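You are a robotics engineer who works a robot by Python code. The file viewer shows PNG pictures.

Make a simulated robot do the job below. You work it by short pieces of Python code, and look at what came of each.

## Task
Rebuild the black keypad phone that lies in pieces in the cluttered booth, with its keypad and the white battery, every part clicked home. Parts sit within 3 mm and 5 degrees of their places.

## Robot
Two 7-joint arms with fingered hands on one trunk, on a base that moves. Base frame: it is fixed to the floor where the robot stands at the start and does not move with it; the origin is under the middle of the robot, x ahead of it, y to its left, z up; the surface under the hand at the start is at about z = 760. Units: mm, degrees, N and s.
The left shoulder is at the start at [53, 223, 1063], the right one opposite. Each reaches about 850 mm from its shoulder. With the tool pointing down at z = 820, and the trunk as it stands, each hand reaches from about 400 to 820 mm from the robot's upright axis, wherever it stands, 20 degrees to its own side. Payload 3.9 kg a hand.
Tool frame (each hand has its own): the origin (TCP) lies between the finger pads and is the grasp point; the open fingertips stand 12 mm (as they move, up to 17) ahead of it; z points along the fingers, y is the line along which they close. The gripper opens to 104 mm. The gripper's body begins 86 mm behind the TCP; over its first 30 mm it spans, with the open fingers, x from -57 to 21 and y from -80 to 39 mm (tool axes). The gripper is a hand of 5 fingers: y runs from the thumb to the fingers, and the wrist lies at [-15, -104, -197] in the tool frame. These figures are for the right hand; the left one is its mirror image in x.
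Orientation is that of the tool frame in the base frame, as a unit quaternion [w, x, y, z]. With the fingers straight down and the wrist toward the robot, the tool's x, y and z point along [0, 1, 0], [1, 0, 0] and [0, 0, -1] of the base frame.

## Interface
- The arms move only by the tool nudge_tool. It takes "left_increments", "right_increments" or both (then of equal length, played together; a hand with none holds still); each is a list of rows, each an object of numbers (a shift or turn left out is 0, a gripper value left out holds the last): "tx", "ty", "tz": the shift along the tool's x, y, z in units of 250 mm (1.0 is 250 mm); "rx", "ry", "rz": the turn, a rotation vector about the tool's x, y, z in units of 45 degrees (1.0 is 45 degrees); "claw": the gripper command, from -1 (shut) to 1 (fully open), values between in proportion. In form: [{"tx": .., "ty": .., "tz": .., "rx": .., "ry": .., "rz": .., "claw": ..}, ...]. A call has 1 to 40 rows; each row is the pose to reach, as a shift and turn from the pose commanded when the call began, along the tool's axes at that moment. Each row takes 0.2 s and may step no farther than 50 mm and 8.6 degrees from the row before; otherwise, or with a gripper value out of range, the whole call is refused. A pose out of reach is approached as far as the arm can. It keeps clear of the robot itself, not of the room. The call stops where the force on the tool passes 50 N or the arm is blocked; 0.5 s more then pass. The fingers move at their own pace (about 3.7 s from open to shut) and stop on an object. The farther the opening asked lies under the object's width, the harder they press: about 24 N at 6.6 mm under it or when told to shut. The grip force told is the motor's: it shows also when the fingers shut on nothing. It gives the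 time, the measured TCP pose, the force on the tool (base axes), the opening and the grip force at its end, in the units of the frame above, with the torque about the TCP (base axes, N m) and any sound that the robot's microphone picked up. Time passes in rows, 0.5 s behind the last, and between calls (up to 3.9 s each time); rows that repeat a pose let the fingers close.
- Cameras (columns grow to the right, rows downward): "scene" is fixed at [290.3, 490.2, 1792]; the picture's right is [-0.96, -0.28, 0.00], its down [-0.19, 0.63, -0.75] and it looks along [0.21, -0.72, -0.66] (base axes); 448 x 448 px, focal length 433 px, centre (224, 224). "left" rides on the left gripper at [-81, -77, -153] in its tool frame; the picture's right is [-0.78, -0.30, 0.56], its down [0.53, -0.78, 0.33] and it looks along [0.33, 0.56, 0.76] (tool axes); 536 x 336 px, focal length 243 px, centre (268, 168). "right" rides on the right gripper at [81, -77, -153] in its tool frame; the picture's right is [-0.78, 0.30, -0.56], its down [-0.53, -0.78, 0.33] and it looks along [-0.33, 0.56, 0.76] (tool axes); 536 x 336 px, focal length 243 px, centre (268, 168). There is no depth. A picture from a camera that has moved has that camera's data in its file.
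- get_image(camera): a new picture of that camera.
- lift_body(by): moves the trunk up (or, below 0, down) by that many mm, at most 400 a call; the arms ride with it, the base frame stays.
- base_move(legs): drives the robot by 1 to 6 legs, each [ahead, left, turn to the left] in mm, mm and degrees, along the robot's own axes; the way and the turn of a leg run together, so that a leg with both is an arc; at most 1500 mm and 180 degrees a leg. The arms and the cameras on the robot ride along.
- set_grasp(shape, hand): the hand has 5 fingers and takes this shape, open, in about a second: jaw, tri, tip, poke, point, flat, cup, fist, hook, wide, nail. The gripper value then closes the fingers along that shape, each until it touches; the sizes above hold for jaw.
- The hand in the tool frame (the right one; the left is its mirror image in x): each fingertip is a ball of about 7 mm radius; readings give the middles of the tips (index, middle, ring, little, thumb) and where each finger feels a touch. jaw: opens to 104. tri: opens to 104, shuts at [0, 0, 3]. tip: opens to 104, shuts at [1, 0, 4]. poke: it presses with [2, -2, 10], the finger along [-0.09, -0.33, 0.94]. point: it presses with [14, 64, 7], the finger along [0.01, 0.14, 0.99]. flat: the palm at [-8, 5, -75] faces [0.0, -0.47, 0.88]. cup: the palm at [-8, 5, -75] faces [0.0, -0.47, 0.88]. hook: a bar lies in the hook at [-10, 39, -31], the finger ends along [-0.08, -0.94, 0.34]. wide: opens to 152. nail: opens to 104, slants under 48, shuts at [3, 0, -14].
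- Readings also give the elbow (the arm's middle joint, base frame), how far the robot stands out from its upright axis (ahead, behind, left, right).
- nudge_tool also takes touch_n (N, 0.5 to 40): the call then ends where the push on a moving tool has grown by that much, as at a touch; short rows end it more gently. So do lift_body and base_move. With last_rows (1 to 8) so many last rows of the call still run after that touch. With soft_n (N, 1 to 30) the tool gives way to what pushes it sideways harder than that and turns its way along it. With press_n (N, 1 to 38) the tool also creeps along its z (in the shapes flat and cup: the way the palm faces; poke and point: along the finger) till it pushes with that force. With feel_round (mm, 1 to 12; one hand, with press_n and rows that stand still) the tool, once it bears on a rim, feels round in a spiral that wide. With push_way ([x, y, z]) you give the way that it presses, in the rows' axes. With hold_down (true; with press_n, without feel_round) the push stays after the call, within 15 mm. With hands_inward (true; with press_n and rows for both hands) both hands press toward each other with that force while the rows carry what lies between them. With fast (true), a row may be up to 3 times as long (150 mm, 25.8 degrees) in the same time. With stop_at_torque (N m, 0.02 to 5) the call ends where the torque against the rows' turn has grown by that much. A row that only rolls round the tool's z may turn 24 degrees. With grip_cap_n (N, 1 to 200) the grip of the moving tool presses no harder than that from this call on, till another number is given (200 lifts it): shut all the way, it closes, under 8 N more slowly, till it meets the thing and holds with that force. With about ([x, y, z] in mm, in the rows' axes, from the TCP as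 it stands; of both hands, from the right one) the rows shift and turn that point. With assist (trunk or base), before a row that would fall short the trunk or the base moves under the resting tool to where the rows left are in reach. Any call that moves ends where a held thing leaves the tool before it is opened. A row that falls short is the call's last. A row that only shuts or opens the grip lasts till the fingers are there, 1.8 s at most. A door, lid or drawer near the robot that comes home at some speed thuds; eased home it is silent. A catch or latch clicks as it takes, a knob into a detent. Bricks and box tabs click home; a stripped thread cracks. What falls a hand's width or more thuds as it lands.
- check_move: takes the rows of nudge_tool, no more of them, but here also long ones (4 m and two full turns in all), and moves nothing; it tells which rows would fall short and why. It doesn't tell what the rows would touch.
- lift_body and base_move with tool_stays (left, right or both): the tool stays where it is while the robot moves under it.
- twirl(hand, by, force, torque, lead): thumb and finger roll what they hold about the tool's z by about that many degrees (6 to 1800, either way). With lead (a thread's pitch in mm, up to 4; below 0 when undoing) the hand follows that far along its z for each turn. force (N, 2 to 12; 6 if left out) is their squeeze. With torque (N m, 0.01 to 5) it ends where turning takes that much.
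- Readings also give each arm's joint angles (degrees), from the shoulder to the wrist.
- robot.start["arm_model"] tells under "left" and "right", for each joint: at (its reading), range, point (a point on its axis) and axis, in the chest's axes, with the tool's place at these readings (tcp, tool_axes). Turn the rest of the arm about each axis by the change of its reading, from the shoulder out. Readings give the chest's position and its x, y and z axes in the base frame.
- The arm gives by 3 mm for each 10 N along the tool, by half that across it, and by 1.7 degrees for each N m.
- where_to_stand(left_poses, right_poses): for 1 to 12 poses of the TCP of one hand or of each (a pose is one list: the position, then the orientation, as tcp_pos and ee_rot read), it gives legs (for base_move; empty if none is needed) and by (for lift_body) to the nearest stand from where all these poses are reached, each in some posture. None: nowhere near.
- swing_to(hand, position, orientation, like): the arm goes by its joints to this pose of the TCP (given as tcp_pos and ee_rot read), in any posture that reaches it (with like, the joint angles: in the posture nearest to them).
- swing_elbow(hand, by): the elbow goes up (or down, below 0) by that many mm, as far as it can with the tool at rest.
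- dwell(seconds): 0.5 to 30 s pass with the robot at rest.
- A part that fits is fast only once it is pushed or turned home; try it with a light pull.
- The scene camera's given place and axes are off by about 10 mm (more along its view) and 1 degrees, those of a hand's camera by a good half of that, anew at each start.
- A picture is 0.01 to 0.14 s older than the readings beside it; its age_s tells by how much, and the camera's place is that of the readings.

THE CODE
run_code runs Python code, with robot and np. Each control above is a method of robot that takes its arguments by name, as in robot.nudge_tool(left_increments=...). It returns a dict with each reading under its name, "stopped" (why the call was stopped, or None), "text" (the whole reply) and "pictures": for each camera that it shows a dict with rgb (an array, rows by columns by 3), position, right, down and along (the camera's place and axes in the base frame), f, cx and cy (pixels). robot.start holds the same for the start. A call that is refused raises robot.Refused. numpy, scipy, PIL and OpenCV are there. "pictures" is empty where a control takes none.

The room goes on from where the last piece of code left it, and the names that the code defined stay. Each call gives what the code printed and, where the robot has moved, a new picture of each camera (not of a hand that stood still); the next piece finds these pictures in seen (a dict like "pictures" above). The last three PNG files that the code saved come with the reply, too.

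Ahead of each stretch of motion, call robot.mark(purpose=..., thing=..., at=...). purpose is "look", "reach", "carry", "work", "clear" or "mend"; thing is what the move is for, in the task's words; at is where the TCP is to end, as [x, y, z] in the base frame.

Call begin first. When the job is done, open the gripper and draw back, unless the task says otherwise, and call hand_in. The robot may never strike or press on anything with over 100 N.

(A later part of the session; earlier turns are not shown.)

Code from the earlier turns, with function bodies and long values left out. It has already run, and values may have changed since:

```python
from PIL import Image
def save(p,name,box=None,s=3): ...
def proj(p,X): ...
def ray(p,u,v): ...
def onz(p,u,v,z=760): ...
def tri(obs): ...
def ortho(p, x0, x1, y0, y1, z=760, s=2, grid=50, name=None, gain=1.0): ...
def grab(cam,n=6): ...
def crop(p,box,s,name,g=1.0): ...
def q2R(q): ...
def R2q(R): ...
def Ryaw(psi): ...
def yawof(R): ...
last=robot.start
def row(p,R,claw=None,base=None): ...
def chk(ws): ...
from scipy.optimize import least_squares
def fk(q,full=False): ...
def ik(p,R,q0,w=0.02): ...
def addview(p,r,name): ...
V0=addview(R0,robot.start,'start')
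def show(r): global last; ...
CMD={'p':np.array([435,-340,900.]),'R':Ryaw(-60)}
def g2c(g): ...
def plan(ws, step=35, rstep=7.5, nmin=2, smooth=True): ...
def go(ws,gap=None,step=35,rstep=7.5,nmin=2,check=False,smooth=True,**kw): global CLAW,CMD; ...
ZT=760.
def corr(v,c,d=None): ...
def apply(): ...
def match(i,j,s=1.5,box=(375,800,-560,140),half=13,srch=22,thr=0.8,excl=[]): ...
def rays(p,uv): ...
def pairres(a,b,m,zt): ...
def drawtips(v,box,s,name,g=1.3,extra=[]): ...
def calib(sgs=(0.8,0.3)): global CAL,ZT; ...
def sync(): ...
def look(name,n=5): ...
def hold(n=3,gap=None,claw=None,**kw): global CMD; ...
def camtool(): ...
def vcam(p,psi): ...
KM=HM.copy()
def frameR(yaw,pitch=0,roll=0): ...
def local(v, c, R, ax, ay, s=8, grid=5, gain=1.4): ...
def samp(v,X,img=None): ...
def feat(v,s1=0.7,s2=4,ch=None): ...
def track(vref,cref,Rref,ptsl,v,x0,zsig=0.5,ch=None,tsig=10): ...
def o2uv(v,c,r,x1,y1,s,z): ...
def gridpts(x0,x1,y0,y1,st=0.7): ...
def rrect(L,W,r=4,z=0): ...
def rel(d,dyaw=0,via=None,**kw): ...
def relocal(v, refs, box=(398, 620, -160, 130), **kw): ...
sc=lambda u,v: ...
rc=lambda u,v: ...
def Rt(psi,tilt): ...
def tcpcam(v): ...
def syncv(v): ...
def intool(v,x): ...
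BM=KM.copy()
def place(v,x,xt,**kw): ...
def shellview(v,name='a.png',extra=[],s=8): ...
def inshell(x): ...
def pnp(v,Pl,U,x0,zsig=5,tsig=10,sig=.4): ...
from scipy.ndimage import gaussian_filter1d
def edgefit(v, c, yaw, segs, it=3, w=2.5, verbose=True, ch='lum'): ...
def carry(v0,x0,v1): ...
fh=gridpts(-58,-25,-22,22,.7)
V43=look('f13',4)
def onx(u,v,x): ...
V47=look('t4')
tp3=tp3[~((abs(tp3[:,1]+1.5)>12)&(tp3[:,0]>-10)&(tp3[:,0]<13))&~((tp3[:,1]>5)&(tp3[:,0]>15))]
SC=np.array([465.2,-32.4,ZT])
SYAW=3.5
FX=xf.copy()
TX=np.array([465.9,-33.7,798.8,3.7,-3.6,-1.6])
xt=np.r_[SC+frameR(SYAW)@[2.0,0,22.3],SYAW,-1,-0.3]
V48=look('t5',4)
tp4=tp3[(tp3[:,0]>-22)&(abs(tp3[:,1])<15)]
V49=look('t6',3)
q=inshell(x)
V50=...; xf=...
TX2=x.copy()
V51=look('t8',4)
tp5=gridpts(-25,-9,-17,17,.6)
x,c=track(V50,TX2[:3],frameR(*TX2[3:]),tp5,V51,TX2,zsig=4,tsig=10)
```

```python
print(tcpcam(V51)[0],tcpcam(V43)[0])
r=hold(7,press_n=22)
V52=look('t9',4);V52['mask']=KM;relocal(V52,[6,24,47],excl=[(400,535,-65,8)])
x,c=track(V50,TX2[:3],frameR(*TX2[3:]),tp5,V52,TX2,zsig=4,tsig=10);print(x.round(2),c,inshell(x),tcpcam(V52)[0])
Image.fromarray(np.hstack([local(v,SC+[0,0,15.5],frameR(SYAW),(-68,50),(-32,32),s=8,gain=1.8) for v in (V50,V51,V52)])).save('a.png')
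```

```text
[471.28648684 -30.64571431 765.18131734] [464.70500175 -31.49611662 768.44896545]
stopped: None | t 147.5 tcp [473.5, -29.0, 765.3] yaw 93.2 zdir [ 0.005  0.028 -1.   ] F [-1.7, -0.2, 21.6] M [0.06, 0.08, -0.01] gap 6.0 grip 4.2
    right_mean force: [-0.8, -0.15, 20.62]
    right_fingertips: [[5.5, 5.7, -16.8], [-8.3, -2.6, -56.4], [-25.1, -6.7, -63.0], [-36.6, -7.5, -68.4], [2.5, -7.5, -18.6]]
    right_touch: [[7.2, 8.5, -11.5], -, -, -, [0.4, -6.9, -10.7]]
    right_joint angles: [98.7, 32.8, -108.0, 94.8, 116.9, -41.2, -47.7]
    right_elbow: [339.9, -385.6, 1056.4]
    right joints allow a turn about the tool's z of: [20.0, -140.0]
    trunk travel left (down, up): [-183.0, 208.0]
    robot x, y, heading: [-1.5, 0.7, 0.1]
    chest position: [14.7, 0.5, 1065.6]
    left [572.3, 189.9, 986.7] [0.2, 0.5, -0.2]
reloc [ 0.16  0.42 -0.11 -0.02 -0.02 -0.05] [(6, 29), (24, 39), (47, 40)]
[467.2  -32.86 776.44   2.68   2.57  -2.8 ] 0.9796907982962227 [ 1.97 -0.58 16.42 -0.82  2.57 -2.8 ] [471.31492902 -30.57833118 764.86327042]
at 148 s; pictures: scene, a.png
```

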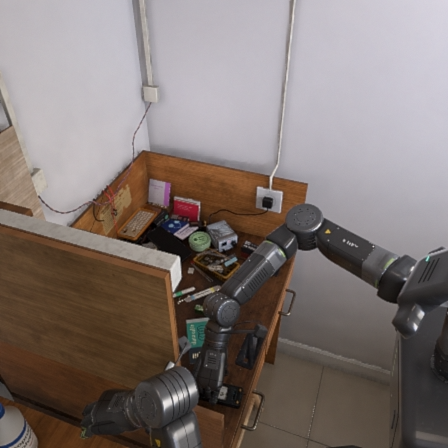

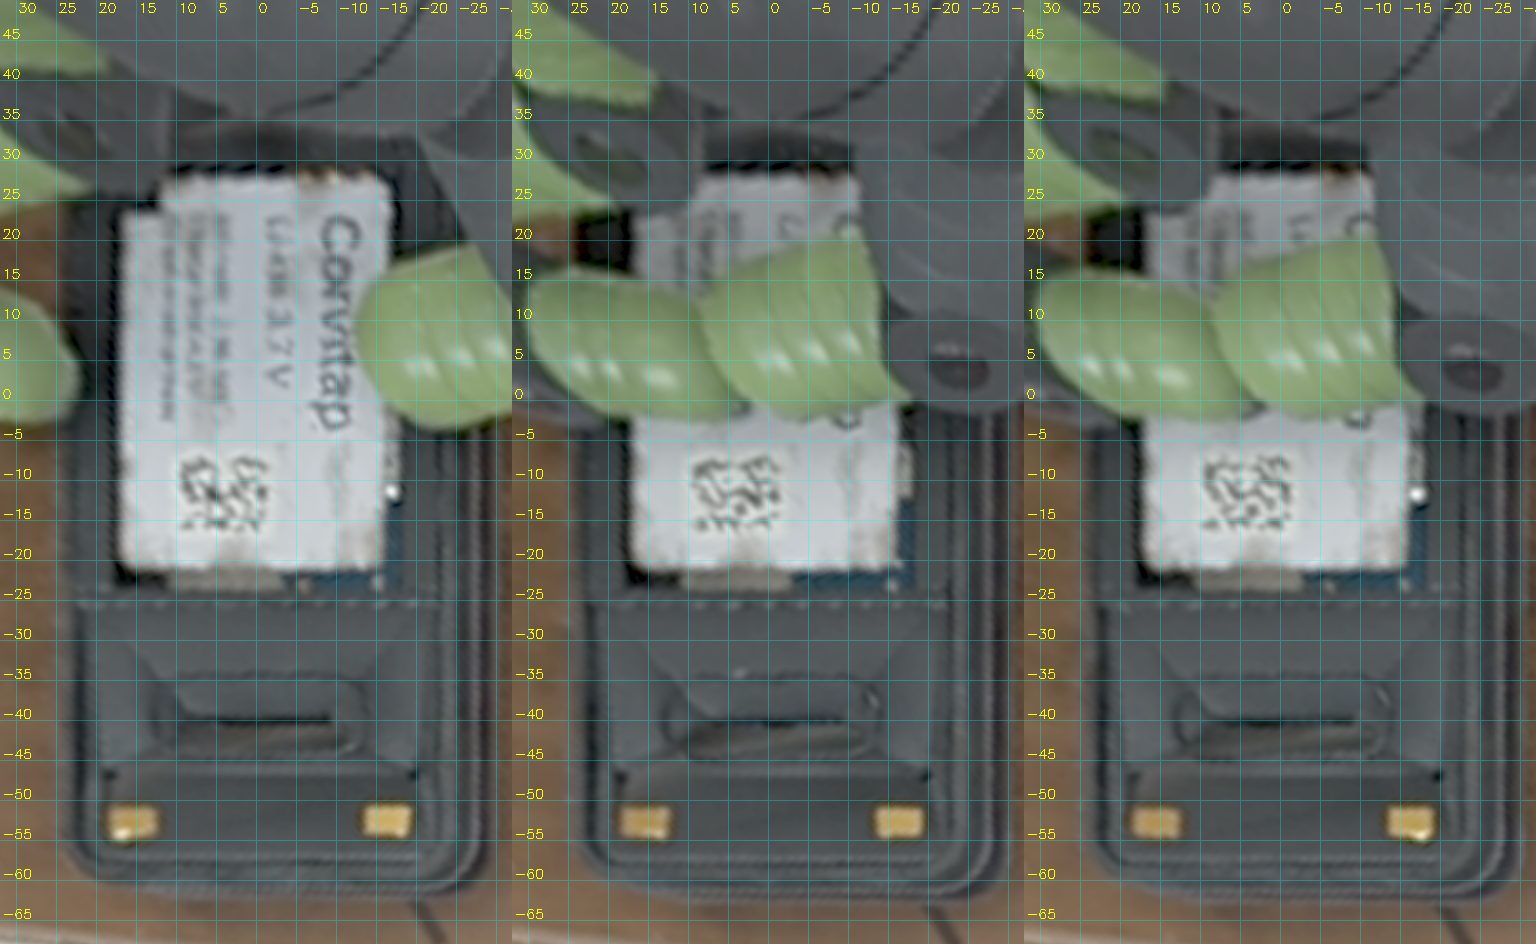

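```python
robot.mark(purpose='reach',thing='phone back cover',at=[422,-178,754])
syncv(V52);CMD['p'][2]-=6
w=[(CMD['p']+[0,0,26],93.5),([455,-60,822],112),([428,-160,822],165),([423,-178,805],174)]
go(w+[([423,-178,750],174)],check=True,step=25)
r=go(w,gap=53,step=18,rstep=8)
V53=look('c1');V53['mask']=KM;relocal(V53,[0,1,44,16],box=(390,620,-400,-60),excl=[(455,535,-215,-165),(390,455,-245,-110)])
print(tcpcam(V53)[0])
crop(V53,(0,0,536,336),3,'a.png',1.4)
CC=np.array([422,-178,ZT]);CYAW=84
Image.fromarray(np.hstack([local(v,CC+[0,0,h],frameR(CYAW),(-70,70),(-40,35),s=6,gain=2) for v,h in ((V0,3),(V53,0),(V53,6))])).save('b.png')
```

```text
16 every row is in reach
right fingertips at the last pose, as now bent (base frame): [[416.0, -185.0, 761.0], [426.0, -172.0, 800.0], [430.0, -156.0, 807.0], [433.0, -145.0, 812.0], [429.0, -184.0, 762.0]]
stopped: None | t 150.7 tcp [421.6, -180.7, 799.2] yaw 174.3 zdir [ 0.006 -0.    -1.   ] F [-0.6, 0.6, 0.6] M [0.04, -0.03, -0.03] gap 54.1 grip 0.1
    right_fingertips: [[-0.4, 33.3, -10.0], [-9.7, -4.7, -47.3], [-25.3, -6.9, -56.3], [-36.6, -8.3, -62.3], [0.1, -35.5, -10.9]]
    right_joint angles: [98.9, 36.4, -101.0, 89.5, 121.1, -98.6, -121.8]
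    right_elbow: [329.0, -400.8, 1056.9]
    right joints allow a turn about the tool's z of: [260.0, -70.0]
    trunk travel left (down, up): [-183.0, 208.0]
    robot x, y, heading: [-1.5, 0.7, 0.1]
    chest position: [17.9, 1.0, 1065.8]
    left [572.7, 189.6, 986.9] [-0.6, 0.0, -0.2]
reloc [ 0.03  0.04  0.35 -0.05  0.09  0.06] [(0, 50), (1, 52)]
[ 421.47812603 -180.25468258  799.13791129]
at 151 s; pictures: scene, right, a.png, b.png
```

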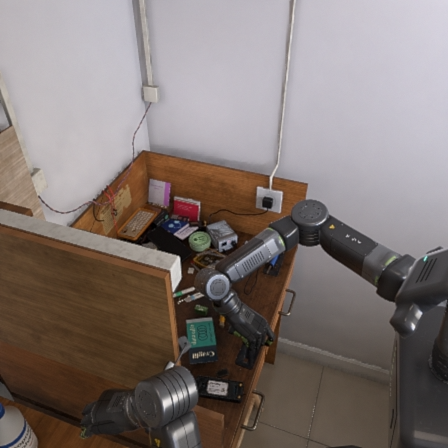

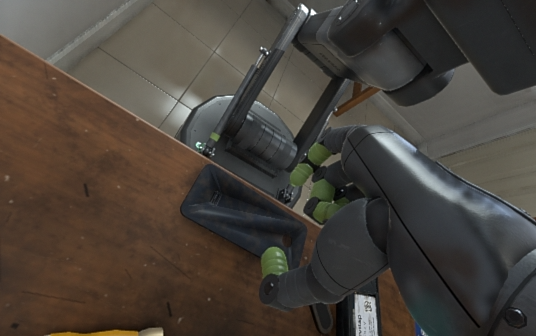

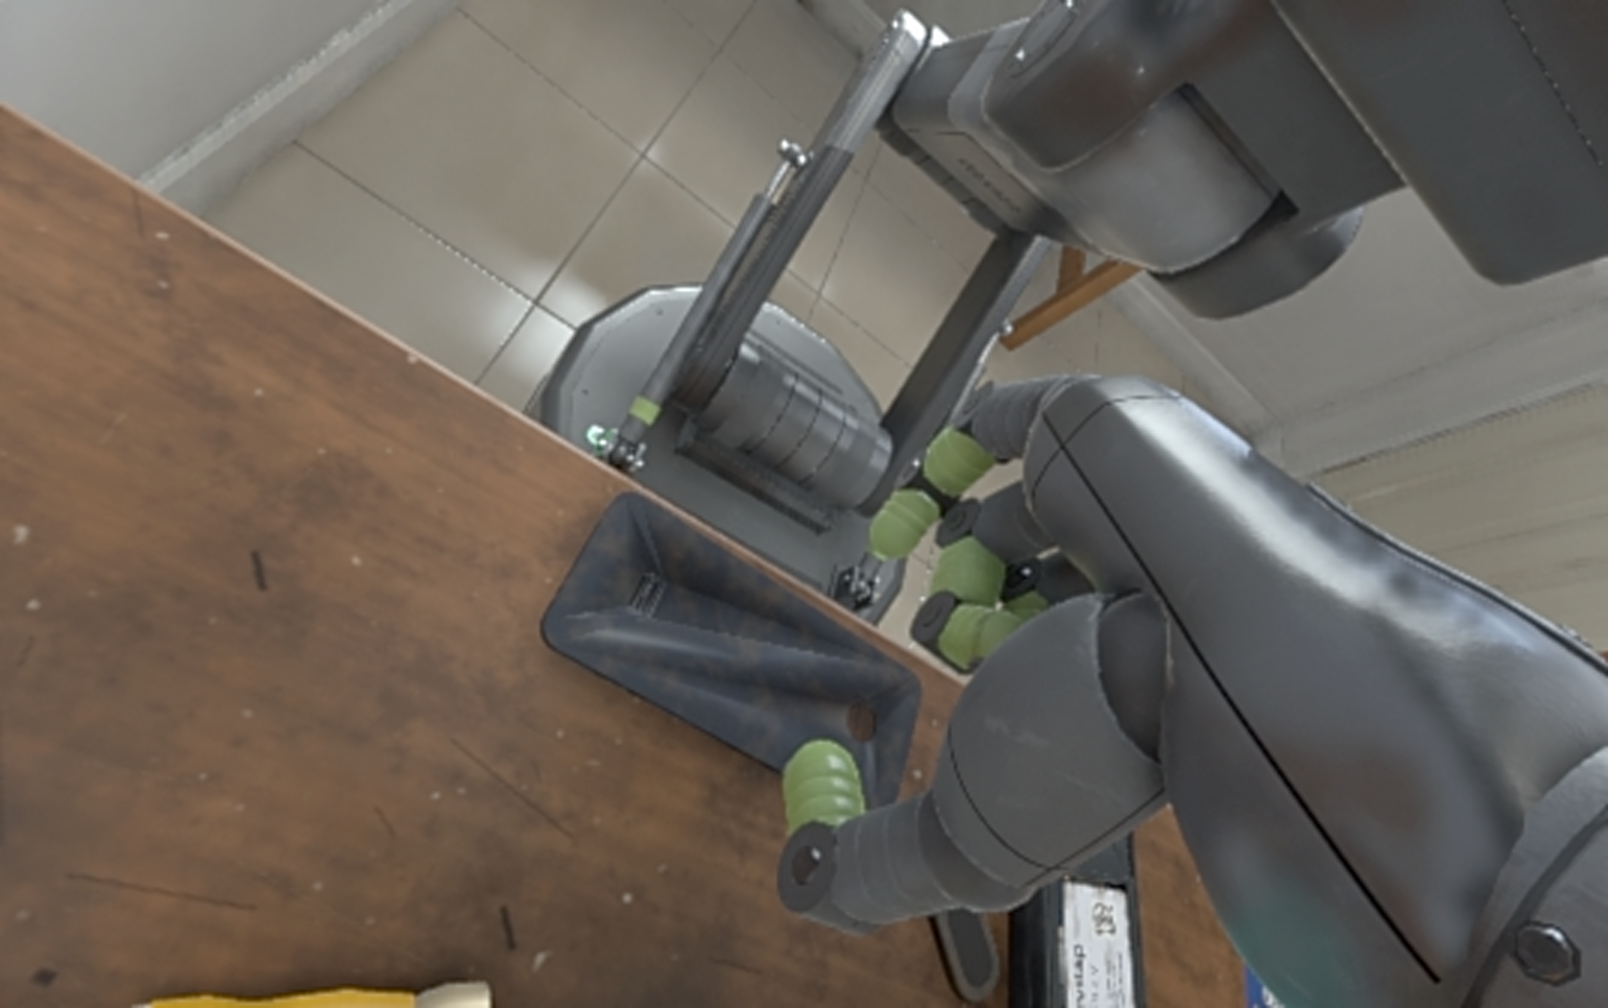

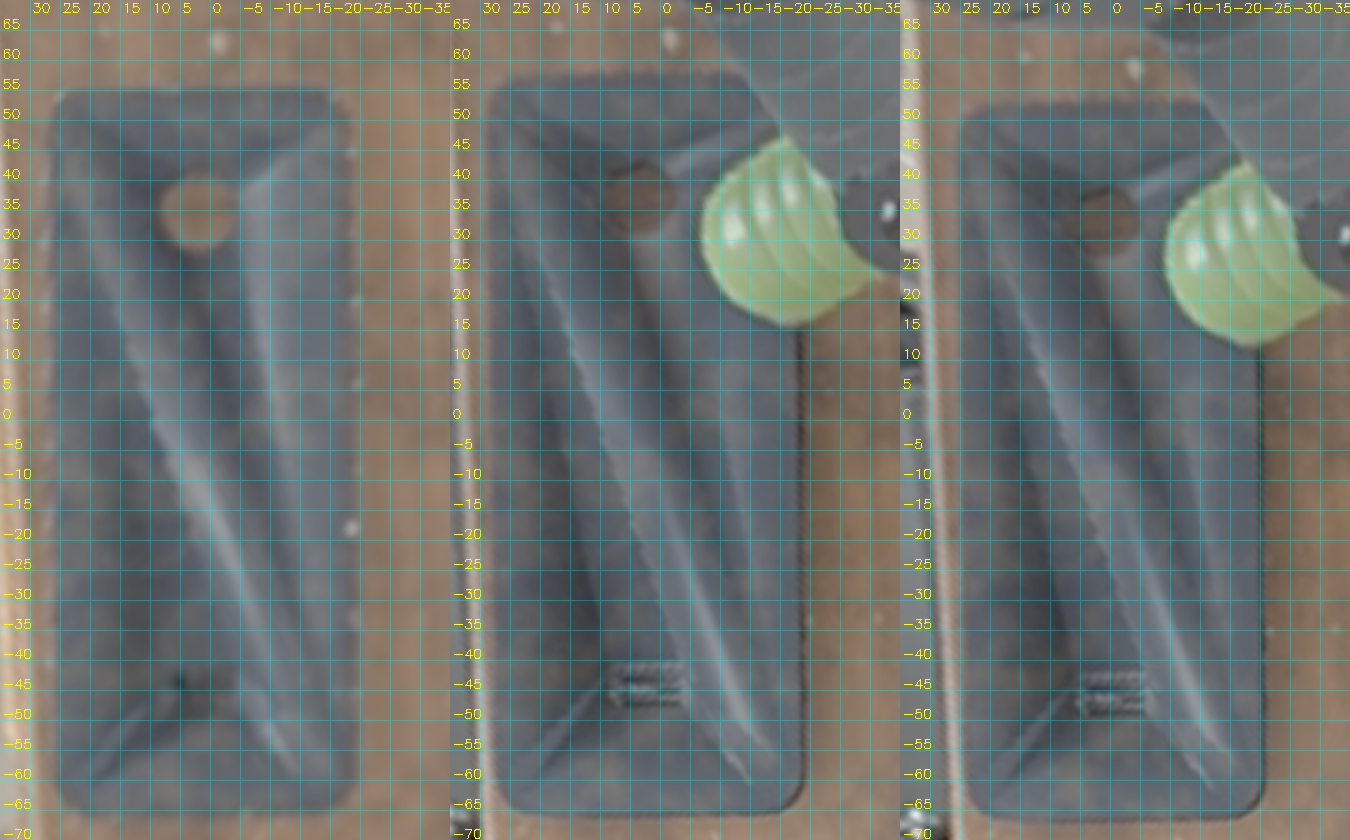

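```python
CC=CC+frameR(84)@[-5.3,1.4,0];print(CC)
CSEG=[(1,-25.6,-50,5,0,1),(0,-60.6,-16,18,0,1),(1,25.5,-50,-5,3.2,1)]
CC,CYAW=edgefit(V53,CC,84,CSEG);print(CC,CYAW)
syncv(V53)
gp=CC+frameR(CYAW)@[0,-.3,0]
r=go([([gp[0],gp[1],780],Rt(90+CYAW,.8)),([gp[0],gp[1],761],Rt(90+CYAW,.8))],gap=49.5,step=8)
V54=look('c2',4);V54['mask']=KM;relocal(V54,[53,1],box=(390,620,-400,-60),excl=[(455,535,-215,-165),(390,455,-250,-110)])
print(tcpcam(V54)[0],intool(V54,CC),edgefit(V54,CC,CYAW,[(1,-25.6,-50,-12,0,1),(0,-60.6,-16,18,0,1),(1,25.5,-50,-5,3.2,1)]))
drawtips(V54,(170,120,340,290),6,'a.png',g=1.8)
```

```text
[ 420.05366849 -183.1246262   760.01473409]
[[-0.3, -0.3, -0.1, -0.1, -0.2, -0.1, -0.2, -0.2, -0.2, -0.2, -0.1, 0.0, 0.0, 0.1], [-0.1, -0.1, 0.0, 0.0, 0.1, 0.1, 0.1, 0.1, -0.2], [-0.2, -0.1, -0.2, -0.1, -0.7, -0.8, -0.7, -0.6, -0.7, 1.7, 1.8, -0.8]]
[ 419.81430869 -183.55205474  760.01473409] 84.84757110708485
stopped: None | t 152.5 tcp [420.6, -184.5, 760.9] yaw 174.7 zdir [-0.011  0.001 -1.   ] F [0.3, -0.6, -0.8] M [0.0, -0.01, 0.02] gap 49.4 grip 0.0
    right_fingertips: [[1.0, 32.6, -12.8], [-9.7, -4.7, -47.3], [-25.4, -7.4, -55.1], [-35.9, -8.2, -62.7], [-0.3, -31.6, -13.5]]
    right_joint angles: [95.9, 35.4, -103.5, 87.1, 119.3, -96.0, -125.1]
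    right_elbow: [332.7, -398.5, 1037.0]
    right joints allow a turn about the tool's z of: [260.0, -70.0]
    trunk travel left (down, up): [-183.0, 208.0]
    robot x, y, heading: [-1.5, 0.7, 0.1]
    chest position: [18.2, 0.3, 1064.8]
    left [572.7, 189.5, 986.9] [0.3, -0.5, 0.5]
reloc [ 1.58  0.05 -0.33  0.03  0.21 -0.02] [(53, 57), (1, 44)]
[[-0.3, -0.3, -0.3, -0.3, -0.3, -0.3, -0.3, -0.3, -0.3, -0.3], [0.0, 0.0, 0.0, 0.0, -0.1, 0.1, 0.1, 0.0, -0.1], [-0.6, -0.4, -0.3, -0.2, -0.2, -0.3, -0.3, -0.4, -0.4, -0.5, 1.4, -0.4]]
[ 420.8194879  -183.41953282  761.11184891] [0.23 0.97 1.11] (array([ 419.82486494, -183.45177309,  760.01473409]), np.float64(84.73954617178146))
at 153 s; pictures: scene, right, a.png
```

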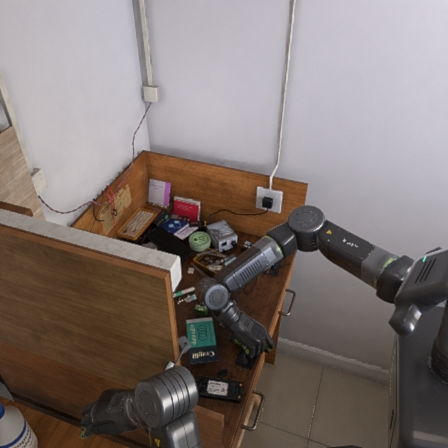

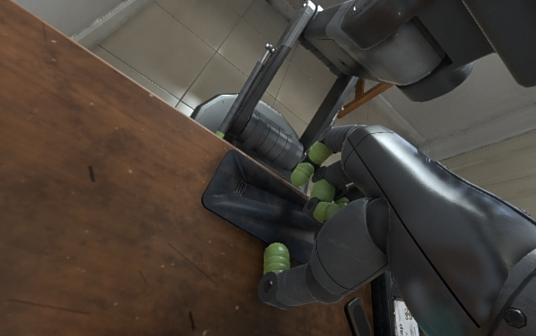

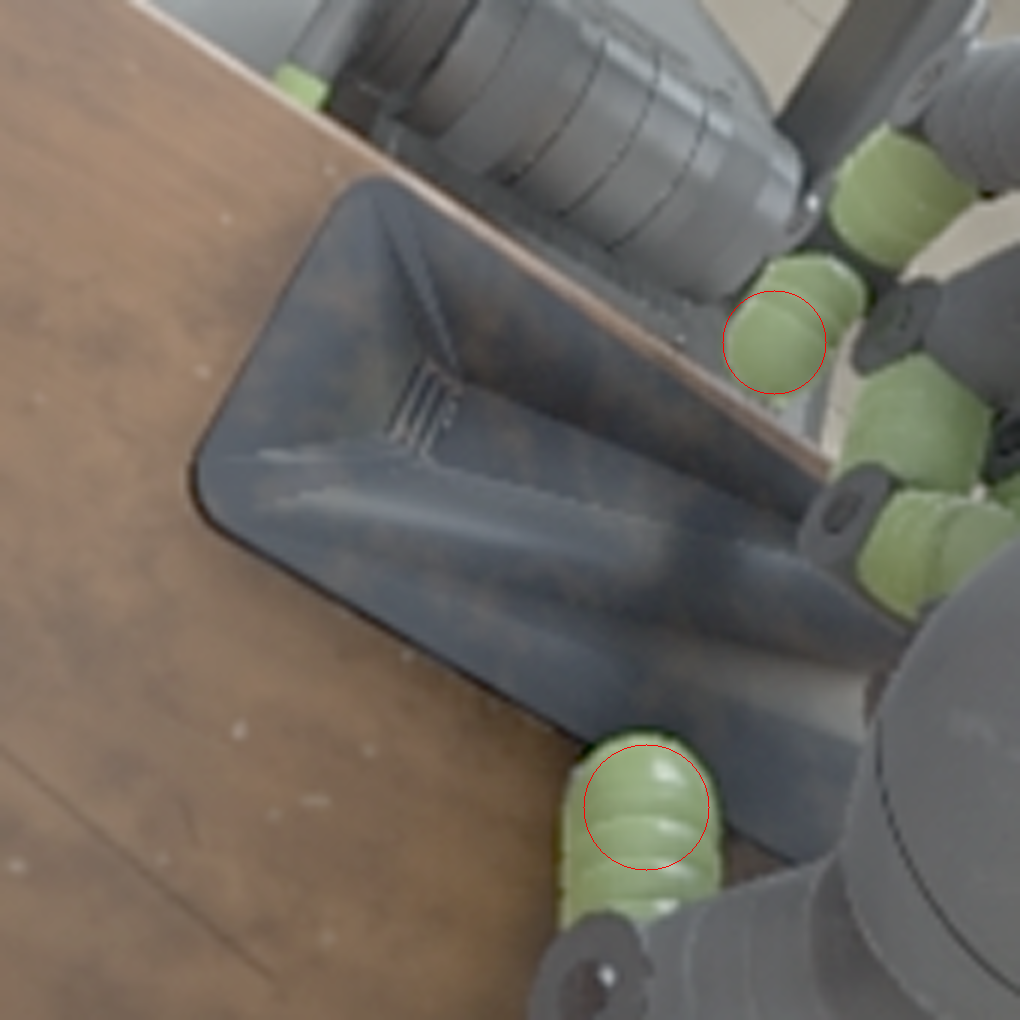

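```python
r=rel([0,0,-5],nmin=6,press_n=5)
t=last.get('right_touch');print(t)
r=hold(3,claw=-1,grip_cap_n=6,press_n=5)
V55=look('c3',4);V55['mask']=KM;relocal(V55,[53,54],box=(390,620,-400,-60),excl=[(455,535,-215,-165),(390,455,-250,-110)])
CS2=[(1,-25.3,-50,-14,0,1),(0,-60.6,-16,18,0,1),(1,25.2,-50,-12,3.2,1)]
c55,y55=edgefit(V55,CC,CYAW,CS2);print(c55,y55,tcpcam(V55)[0],intool(V55,c55))
drawtips(V55,(170,120,340,290),6,'a.png',g=1.8)
```

```text
stopped: None | t 154.2 tcp [421.6, -184.6, 754.7] yaw 174.7 zdir [-0.007  0.002 -1.   ] F [-1.2, -0.3, 7.1] M [-0.02, -0.03, 0.01] gap 49.1 grip 0.0
    right_fingertips: [[1.0, 32.6, -12.8], [-9.7, -4.7, -47.3], [-25.4, -7.4, -55.1], [-35.9, -8.2, -62.7], [0.7, -32.0, -13.7]]
    right_touch: [[4.7, 28.5, -5.4], -, -, -, [-3.5, -26.7, -5.6]]
    right_joint angles: [95.1, 35.3, -103.5, 86.7, 118.6, -95.6, -125.5]
    right_elbow: [330.3, -394.8, 1033.4]
    right joints allow a turn about the tool's z of: [260.0, -70.0]
    trunk travel left (down, up): [-183.0, 208.0]
    robot x, y, heading: [-1.5, 0.7, 0.1]
    chest position: [17.8, -0.2, 1064.6]
    left [572.5, 189.7, 986.7] [-0.5, 0.2, -0.4]
[[4.7, 28.5, -5.4], None, None, None, [-3.5, -26.7, -5.6]]
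stopped: None | t 155.5 tcp [422.1, -184.4, 754.3] yaw 174.7 zdir [-0.008  0.    -1.   ] F [1.0, 0.1, 4.0] M [-0.03, -0.01, 0.0] gap 44.1 grip 4.9
    right_mean force: [0.38, 0.16, 4.13]
    right_fingertips: [[0.7, 30.2, -14.1], [-9.0, -4.1, -53.7], [-24.5, -7.6, -61.1], [-35.7, -8.1, -67.4], [0.7, -30.2, -14.2]]
    right_touch: [[-0.2, 26.1, -9.8], -, -, -, [0.4, -25.1, -7.1]]
    right_joint angles: [95.1, 35.2, -103.5, 86.5, 118.7, -95.7, -125.5]
    right_elbow: [330.3, -398.4, 1035.5]
    right joints allow a turn about the tool's z of: [260.0, -70.0]
    trunk travel left (down, up): [-183.0, 208.0]
    robot x, y, heading: [-1.5, 0.7, 0.1]
    chest position: [18.2, -0.1, 1064.6]
    left [572.7, 189.8, 986.9] [1.1, 0.5, -0.4]
reloc [ 1.19  0.14 -1.   -0.04  0.09 -0.03] [(53, 54), (54, 64)]
[[0.0, 0.0, 0.0, -0.1, -0.1, -0.1, -0.2, -0.2, -0.3], [-0.2, -0.1, 0.0, 0.0, 0.0, 0.0, 0.1, 0.1, 0.1], [0.4, 0.9, -0.2, -0.3, -0.2, -0.3, -0.3, -0.1, -0.2, -0.2]]
[ 421.15856688 -183.69145595  760.01473409] 84.50905763610382 [ 421.38398658 -183.05075075  754.26506637] [ 0.65  0.23 -5.75]
at 156 s; pictures: scene, right, a.png
```

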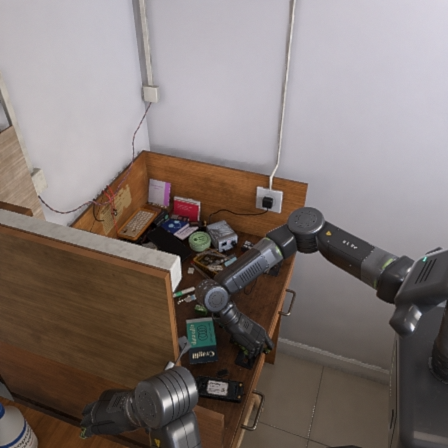

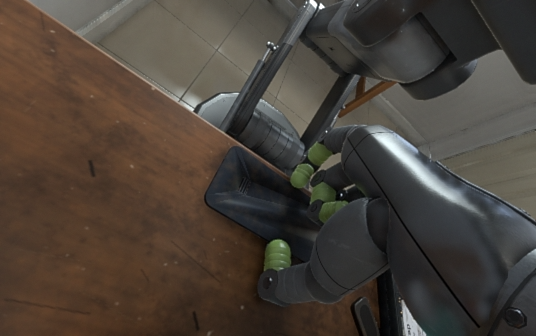

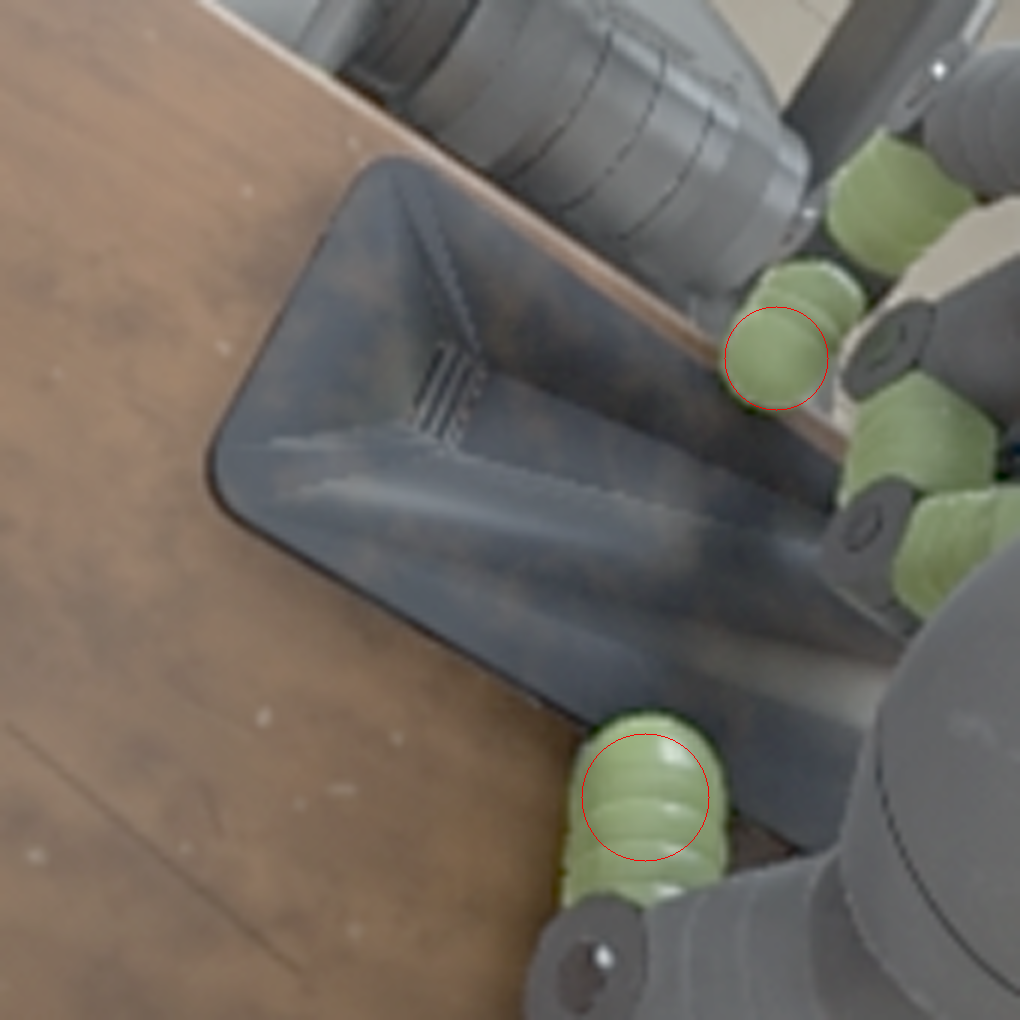

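```python
robot.mark(purpose='carry',thing='phone back cover',at=[465.5,-32.4,769])
r=go([(CMD['p']+[1,0,3.5],CMD['R']),(CMD['p']+[16,0,5],CMD['R']),(CMD['p']+[20,0,18],CMD['R'])],step=4)
V56=look('c4',3);V56['mask']=BM;relocal(V56,[53,54],box=(390,620,-400,-60),excl=[(455,535,-215,-165),(390,475,-255,-100)])
def efit6(v,x0,segs,sig=(5,5,.3,5,10,1),w=3,it=4,ch='lum',verbose=True):
    g=np.array(v['rgb']).astype(np.float32);img=np.log(8+g[...,0]) if ch=='lum' else np.log(8+g[...,0])-np.log(8+g[...,2])
    x=np.array(x0,float)
    for k in range(it):
        R=frameR(*x[3:]);obs=[];rep=[]
        for ax,val,a0,a1,h,sg in segs:
            o=[]
            for tt in np.arange(a0,a1,4.):
                ds=np.arange(-w,w+.01,.1);n=np.zeros(3);n[ax]=np.sign(val);pr=0
                for e in np.arange(-2,2.1,.5):
                    p=np.zeros(3);p[ax]=val;p[1-ax]=tt+e;p[2]=h;pr=pr+samp(v,x[:3]+(p+ds[:,None]*n)@R.T,img)
                d=ds[np.argmax(sg*gaussian_filter1d(pr,4,order=1,mode='nearest'))];p[1-ax]=tt;o.append(round(float(d),1))
                tl=np.zeros(3);tl[1-ax]=1;u=proj(v,x[:3]+R@(p+d*n));tv=proj(v,x[:3]+R@(p+d*n+tl))-u;nv=np.array([-tv[1],tv[0]])/np.linalg.norm(tv)
                obs.append((p.copy(),u,nv))
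            rep.append(o)
        Pp=np.array([o[0] for o in obs]);Uu=np.array([o[1] for o in obs]);Nn=np.array([o[2] for o in obs])
        def f(y):
            e=((proj(v,y[:3]+Pp@frameR(*y[3:]).T)-Uu)*Nn).sum(1)/.4
            return np.r_[np.sign(e)*np.sqrt(np.log1p(e*e)),(y-x0)/sig]
        x=least_squares(f,x).x
    if verbose: print(rep)
    return x
CX0=efit6(V55,np.r_[c55,y55,0,0],CS2);print(CX0.round(2))
CX0=np.r_[c55,y55,0,0]
x=efit6(V56,carry(V55,CX0,V56),CS2,w=4);print(x.round(2),intool(V56,x))
drawtips(V56,(170,120,340,290),6,'a.png',g=1.8)
```

```text
stopped: None | t 157.8 tcp [440.6, -184.0, 770.5] yaw 174.7 zdir [-0.013  0.002 -1.   ] F [-0.3, -0.8, 0.1] M [-0.01, 0.02, 0.01] gap 44.1 grip 6.2
    right_fingertips: [[0.7, 30.2, -14.1], [-9.2, -3.5, -58.9], [-24.9, -3.9, -65.5], [-37.4, -5.0, -69.9], [0.7, -30.2, -14.2]]
    right_touch: [[-3.6, 25.4, -8.4], -, -, -, [-2.1, -25.0, -5.7]]
    right_joint angles: [96.1, 33.4, -102.0, 82.1, 119.5, -99.0, -127.0]
    right_elbow: [335.0, -384.8, 1038.7]
    right joints allow a turn about the tool's z of: [270.0, -60.0]
    trunk travel left (down, up): [-183.0, 208.0]
    robot x, y, heading: [-1.5, 0.7, 0.1]
    chest position: [17.3, 0.6, 1063.9]
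    left [572.7, 189.6, 986.8] [0.1, 0.2, 0.2]
reloc [-0.78  0.02  0.52 -0.12 -0.    0.02] [(53, 56), (54, 50)]
[[0.1, 0.1, 0.1, 0.0, 0.0, 0.0, 0.0, -0.1, -0.1], [0.0, 0.0, 0.0, 0.1, 0.0, 0.0, 0.1, 0.0, -0.1], [0.6, 1.1, -0.1, -0.1, 0.0, -0.1, -0.1, 0.0, -0.1, -0.1]]
[ 420.97 -183.69  759.97   84.86    0.11   -0.62]
[[2.3, 2.6, 2.4, 3.4, -0.2, -0.2, 3.4, 0.0, -0.1], [-0.1, -0.1, 0.0, 0.2, 0.1, 0.0, 0.1, 0.1, -0.1], [0.1, 0.1, 0.0, 0.0, 0.0, -0.1, 0.0, -0.1, -0.2, -0.2]]
[ 438.94 -183.39  775.46   83.62   -4.76   -1.38] [ 0.65  1.13 -5.65]
at 158 s; pictures: scene, right, a.png
```

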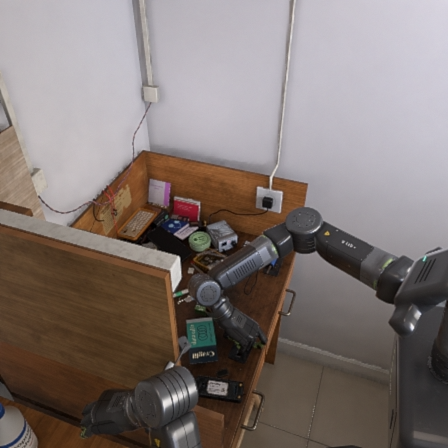

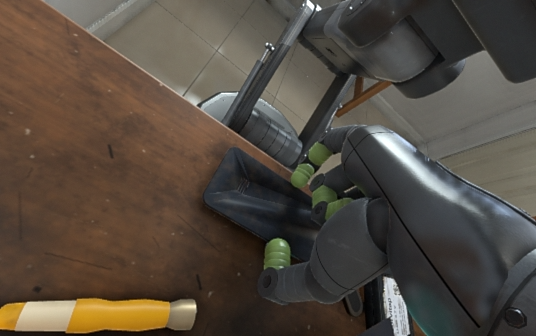

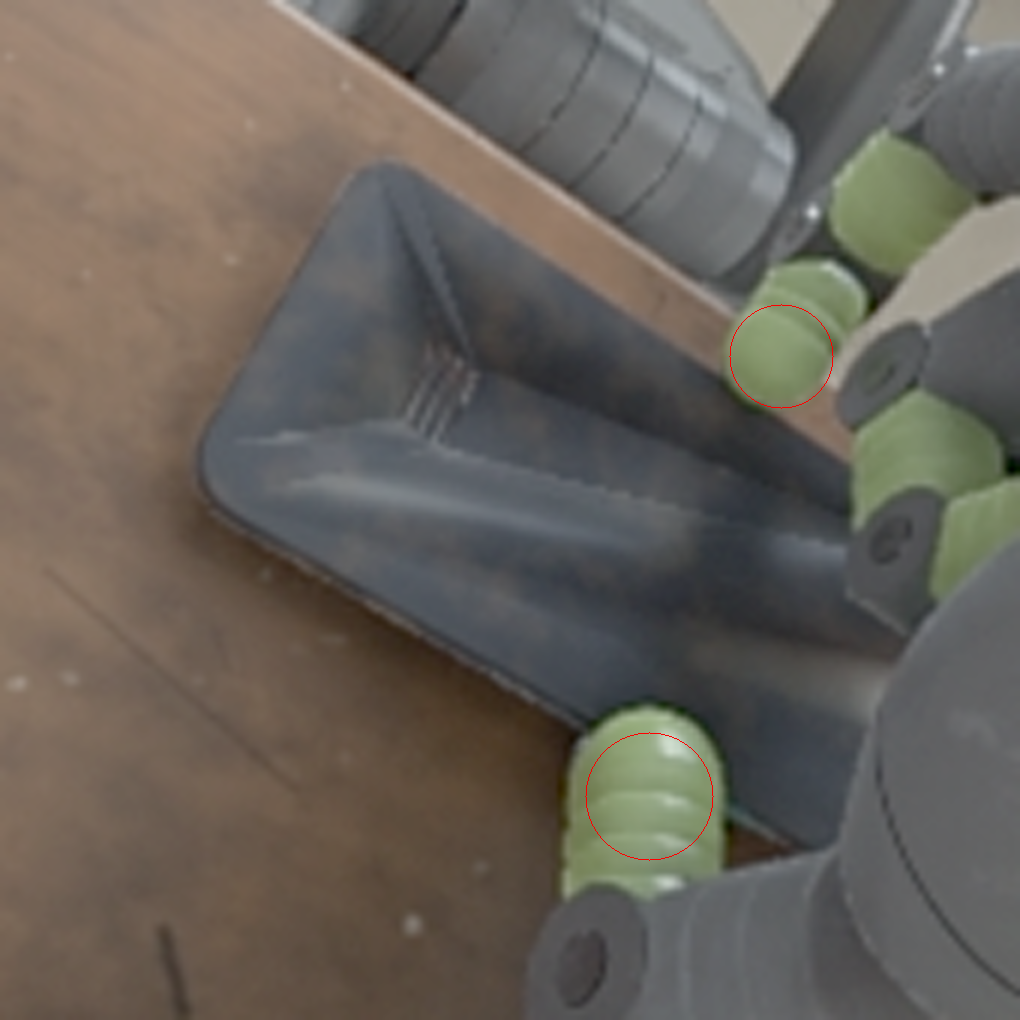

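```python
syncv(V56);x56=x.copy()
r=go([([440,-175,800],172),([440,-140,812],158),([444,-70,812],120),([460,-36,808],96),([466,-32.6,788],93.6)],step=12,rstep=5.5)
V57=look('c5');V57['mask']=BM;relocal(V57,[6,24,47],excl=[(400,535,-65,8)])
x=carry(V56,x56,V57);print(x.round(2),inshell(x))
print(edgefit(V57,SC,SYAW,[(1,-24.2,-48,0,1,1),(0,-60.0,-14,2,1,1)]))
crop(V57,(160,120,340,300),6,'b.png',2)
Image.fromarray(np.hstack([local(V57,SC+[0,0,1],frameR(SYAW),(-68,50),(-32,32),s=8,gain=2.2),local(V57,x[:3],frameR(*x[3:]),(-68,50),(-32,32),s=8,gain=2.2),local(V55,CX0[:3],frameR(*CX0[3:]),(-68,50),(-32,32),s=8,gain=2.2)])).save('a.png')
```

```text
stopped: None | t 162.1 tcp [466.1, -31.6, 786.7] yaw 93.7 zdir [ 0.006 -0.004 -1.   ] F [-0.4, -0.4, -0.2] M [-0.01, 0.01, -0.01] gap 44.7 grip 6.6
    right_fingertips: [[1.1, 31.2, -14.1], [-9.2, -3.5, -58.9], [-24.9, -3.9, -65.5], [-37.4, -5.0, -69.9], [1.3, -28.4, -13.8]]
    right_touch: [[-2.6, 26.8, -7.9], -, -, -, [-2.7, -23.8, -6.8]]
    right_joint angles: [101.7, 33.6, -106.9, 97.8, 115.1, -44.0, -43.3]
    right_elbow: [337.7, -389.7, 1065.9]
    right joints allow a turn about the tool's z of: [20.0, -150.0]
    trunk travel left (down, up): [-183.0, 208.0]
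    robot x, y, heading: [-1.5, 0.7, 0.1]
    chest position: [17.1, 0.8, 1064.4]
    left [572.8, 189.8, 986.7] [0.0, -0.3, 0.8]
reloc [-0.48  0.77 -0.48  0.05 -0.02  0.03] [(6, 25), (24, 31), (47, 34)]
[464.84 -31.41 792.85   2.68  -5.11  -2.15] [-0.29  1.01 32.84 -0.82 -5.11 -2.15]
[[0.6, 0.5, -1.8, -0.5, -0.8, 1.5, 1.8, -1.1, -0.7, 0.6, 0.2, -0.3], [0.5, 0.9, -0.7, -0.3]]
(array([466.36163686, -33.11567339, 760.01473409]), np.float64(0.3105883399684168))
at 162 s; pictures: scene, right, b.png, a.png
```

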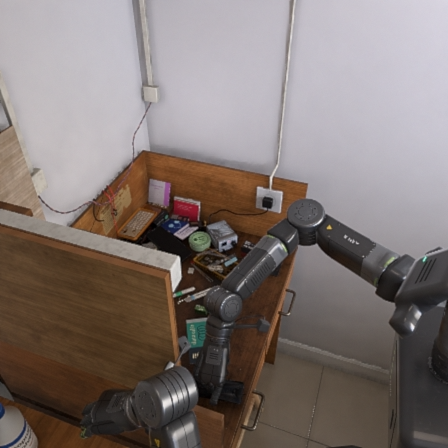

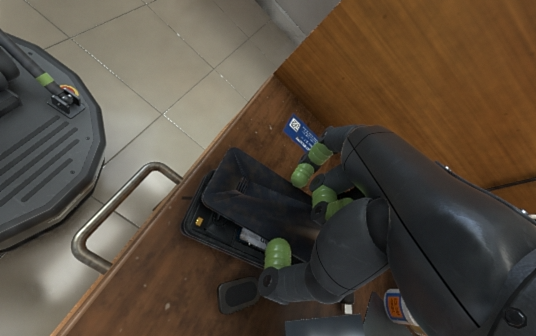

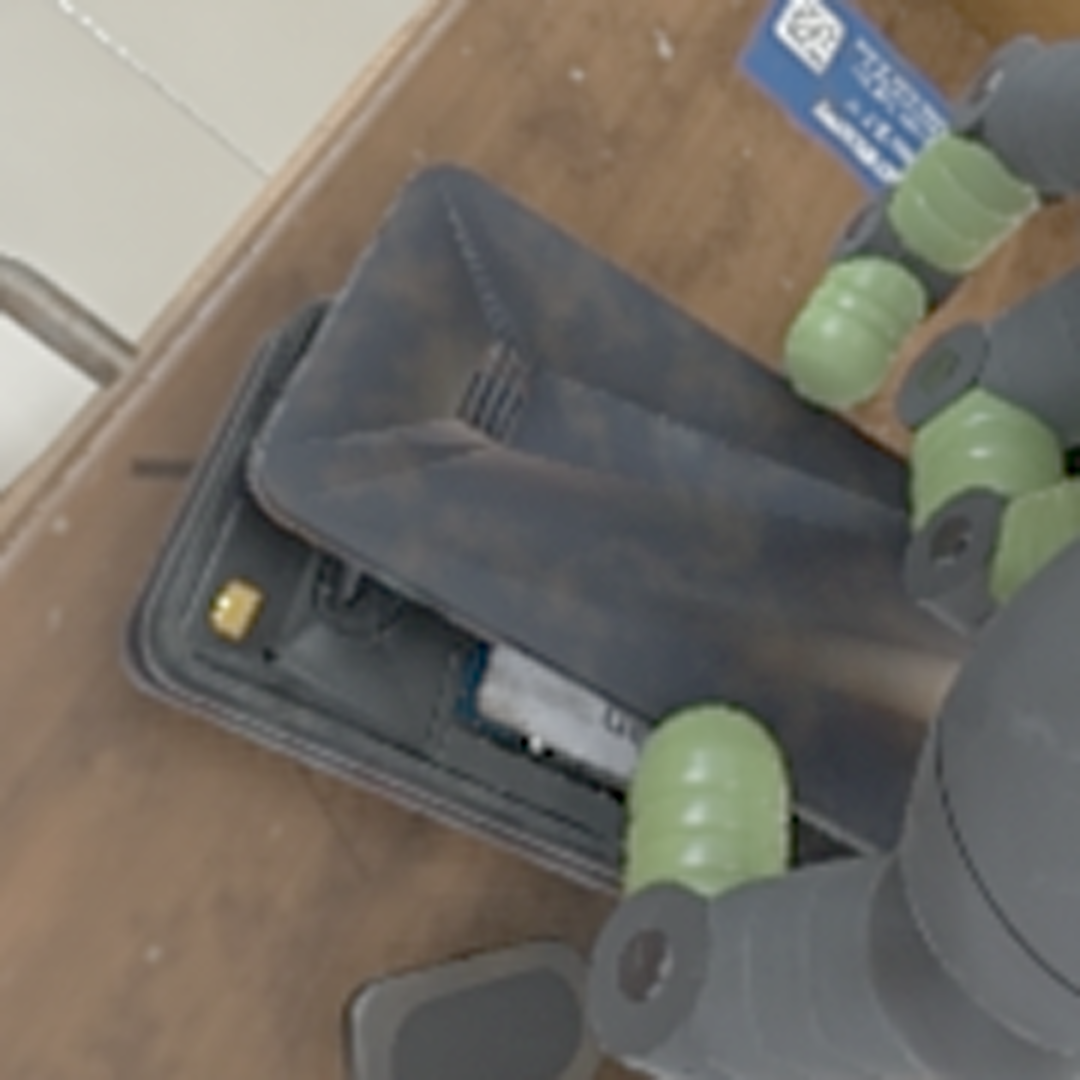

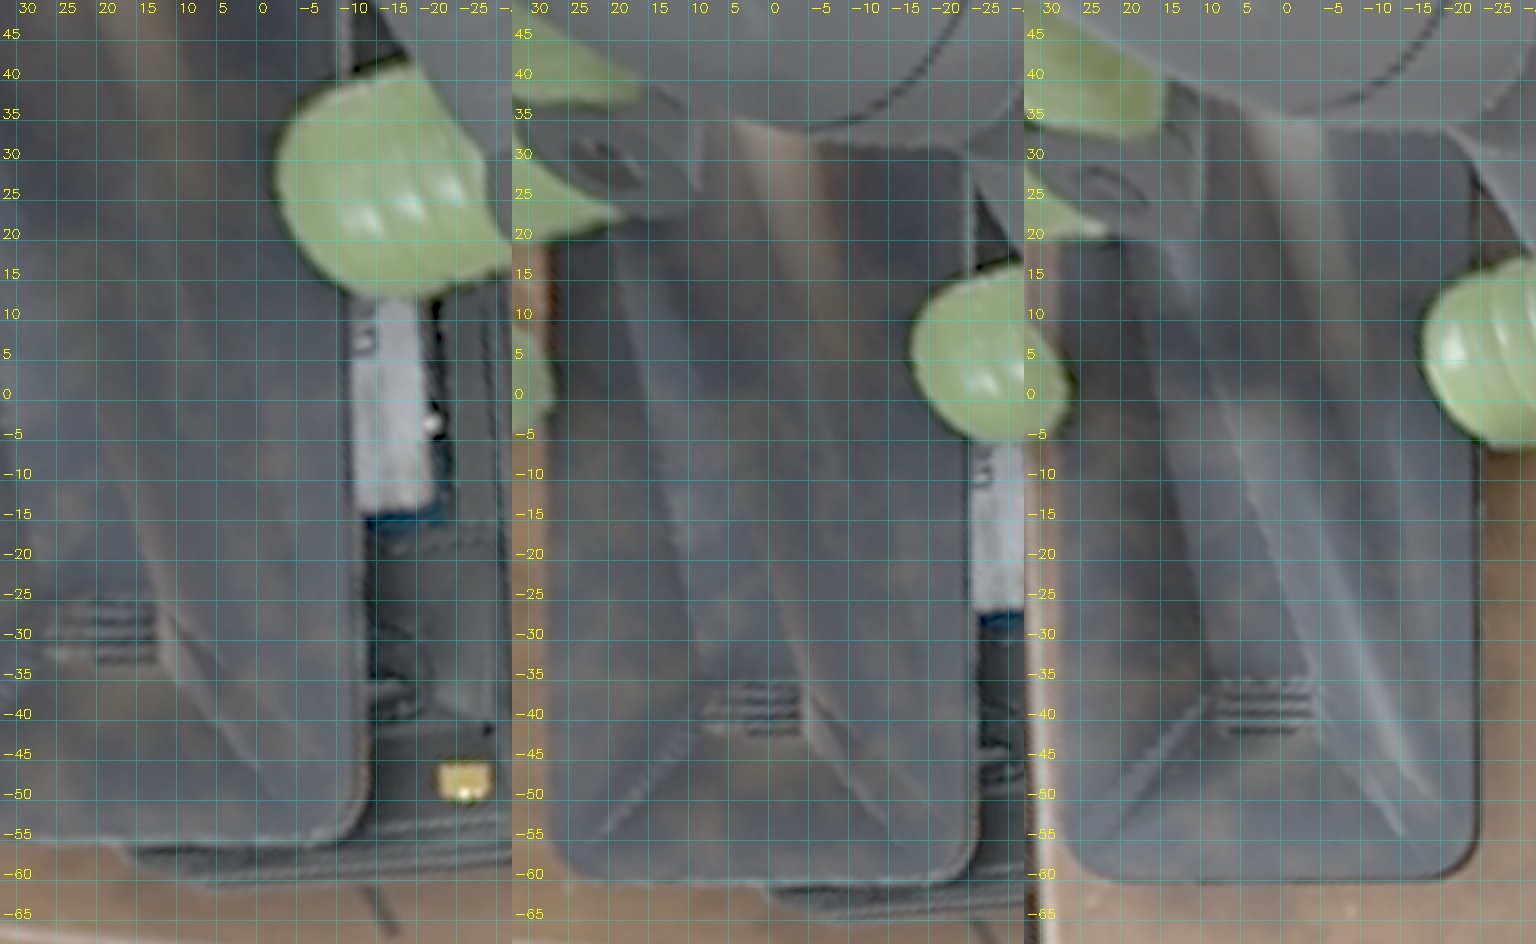

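```python
xc=x.copy()
g=onz(V57,160+236/6,120+610/6,ZT+15.4);print(g)
y0=7.2;c0=g-frameR(y0)@[-52.7,-16.2,15.4];print(c0)
c2,y2=edgefit(V57,c0,y0,[(1,-24.2,-48,8,1,1),(0,-60.0,-14,12,1,1)],w=1.5);print(c2,y2)
SC,SYAW=c2,y2
Image.fromarray(np.hstack([local(V57,SC+[0,0,h],frameR(SYAW),(-68,50),(-32,32),s=8,gain=2.2) for h in (1,15.5)]+[local(V50,[465.2,-32.3,ZT+15.5],frameR(3.6),(-68,50),(-32,32),s=8,gain=2.2)])).save('a.png')
Image.fromarray(np.hstack([local(v,SC+[0,0,16],frameR(SYAW),(-68,50),(-42,32),s=8,gain=1.8) for v in (V53,V54,V56)])).save('b.png')
x=efit6(V57,xc,[(0,-60.6,2,18,0,1),(1,25.2,-50,-12,3.2,1),(1,-25.3,-24,-8,0,1)],w=2,sig=(2,2,.5,2,3,2));print(x.round(2),intool(V57,x))
```

```text
[416.15657719 -65.96492076 775.41473409]
[466.41062356 -43.28760119 760.01473409]
[[-0.1, -0.2, -0.4, -0.6, -0.8, -1.0, -1.1, -1.2, -1.4, 0.2, 0.2, 0.1, -0.2, -0.3], [-0.3, -0.1, -0.1, -0.1, 0.1, 0.2, 0.4]]
[465.99789688 -42.62397491 760.01473409] 5.851151964695171
[[-0.1, 0.0, -0.1, 0.3], [-0.1, 0.1, 0.0, 0.0, 0.1, 0.0, 0.0, 0.0, 0.0, 0.0], [0.0, 0.0, 0.0, 0.1]]
[465.64 -31.23 792.88   3.39  -4.68  -1.99] [-0.15  1.26 -5.68]
at 162 s; pictures: a.png, b.png
```

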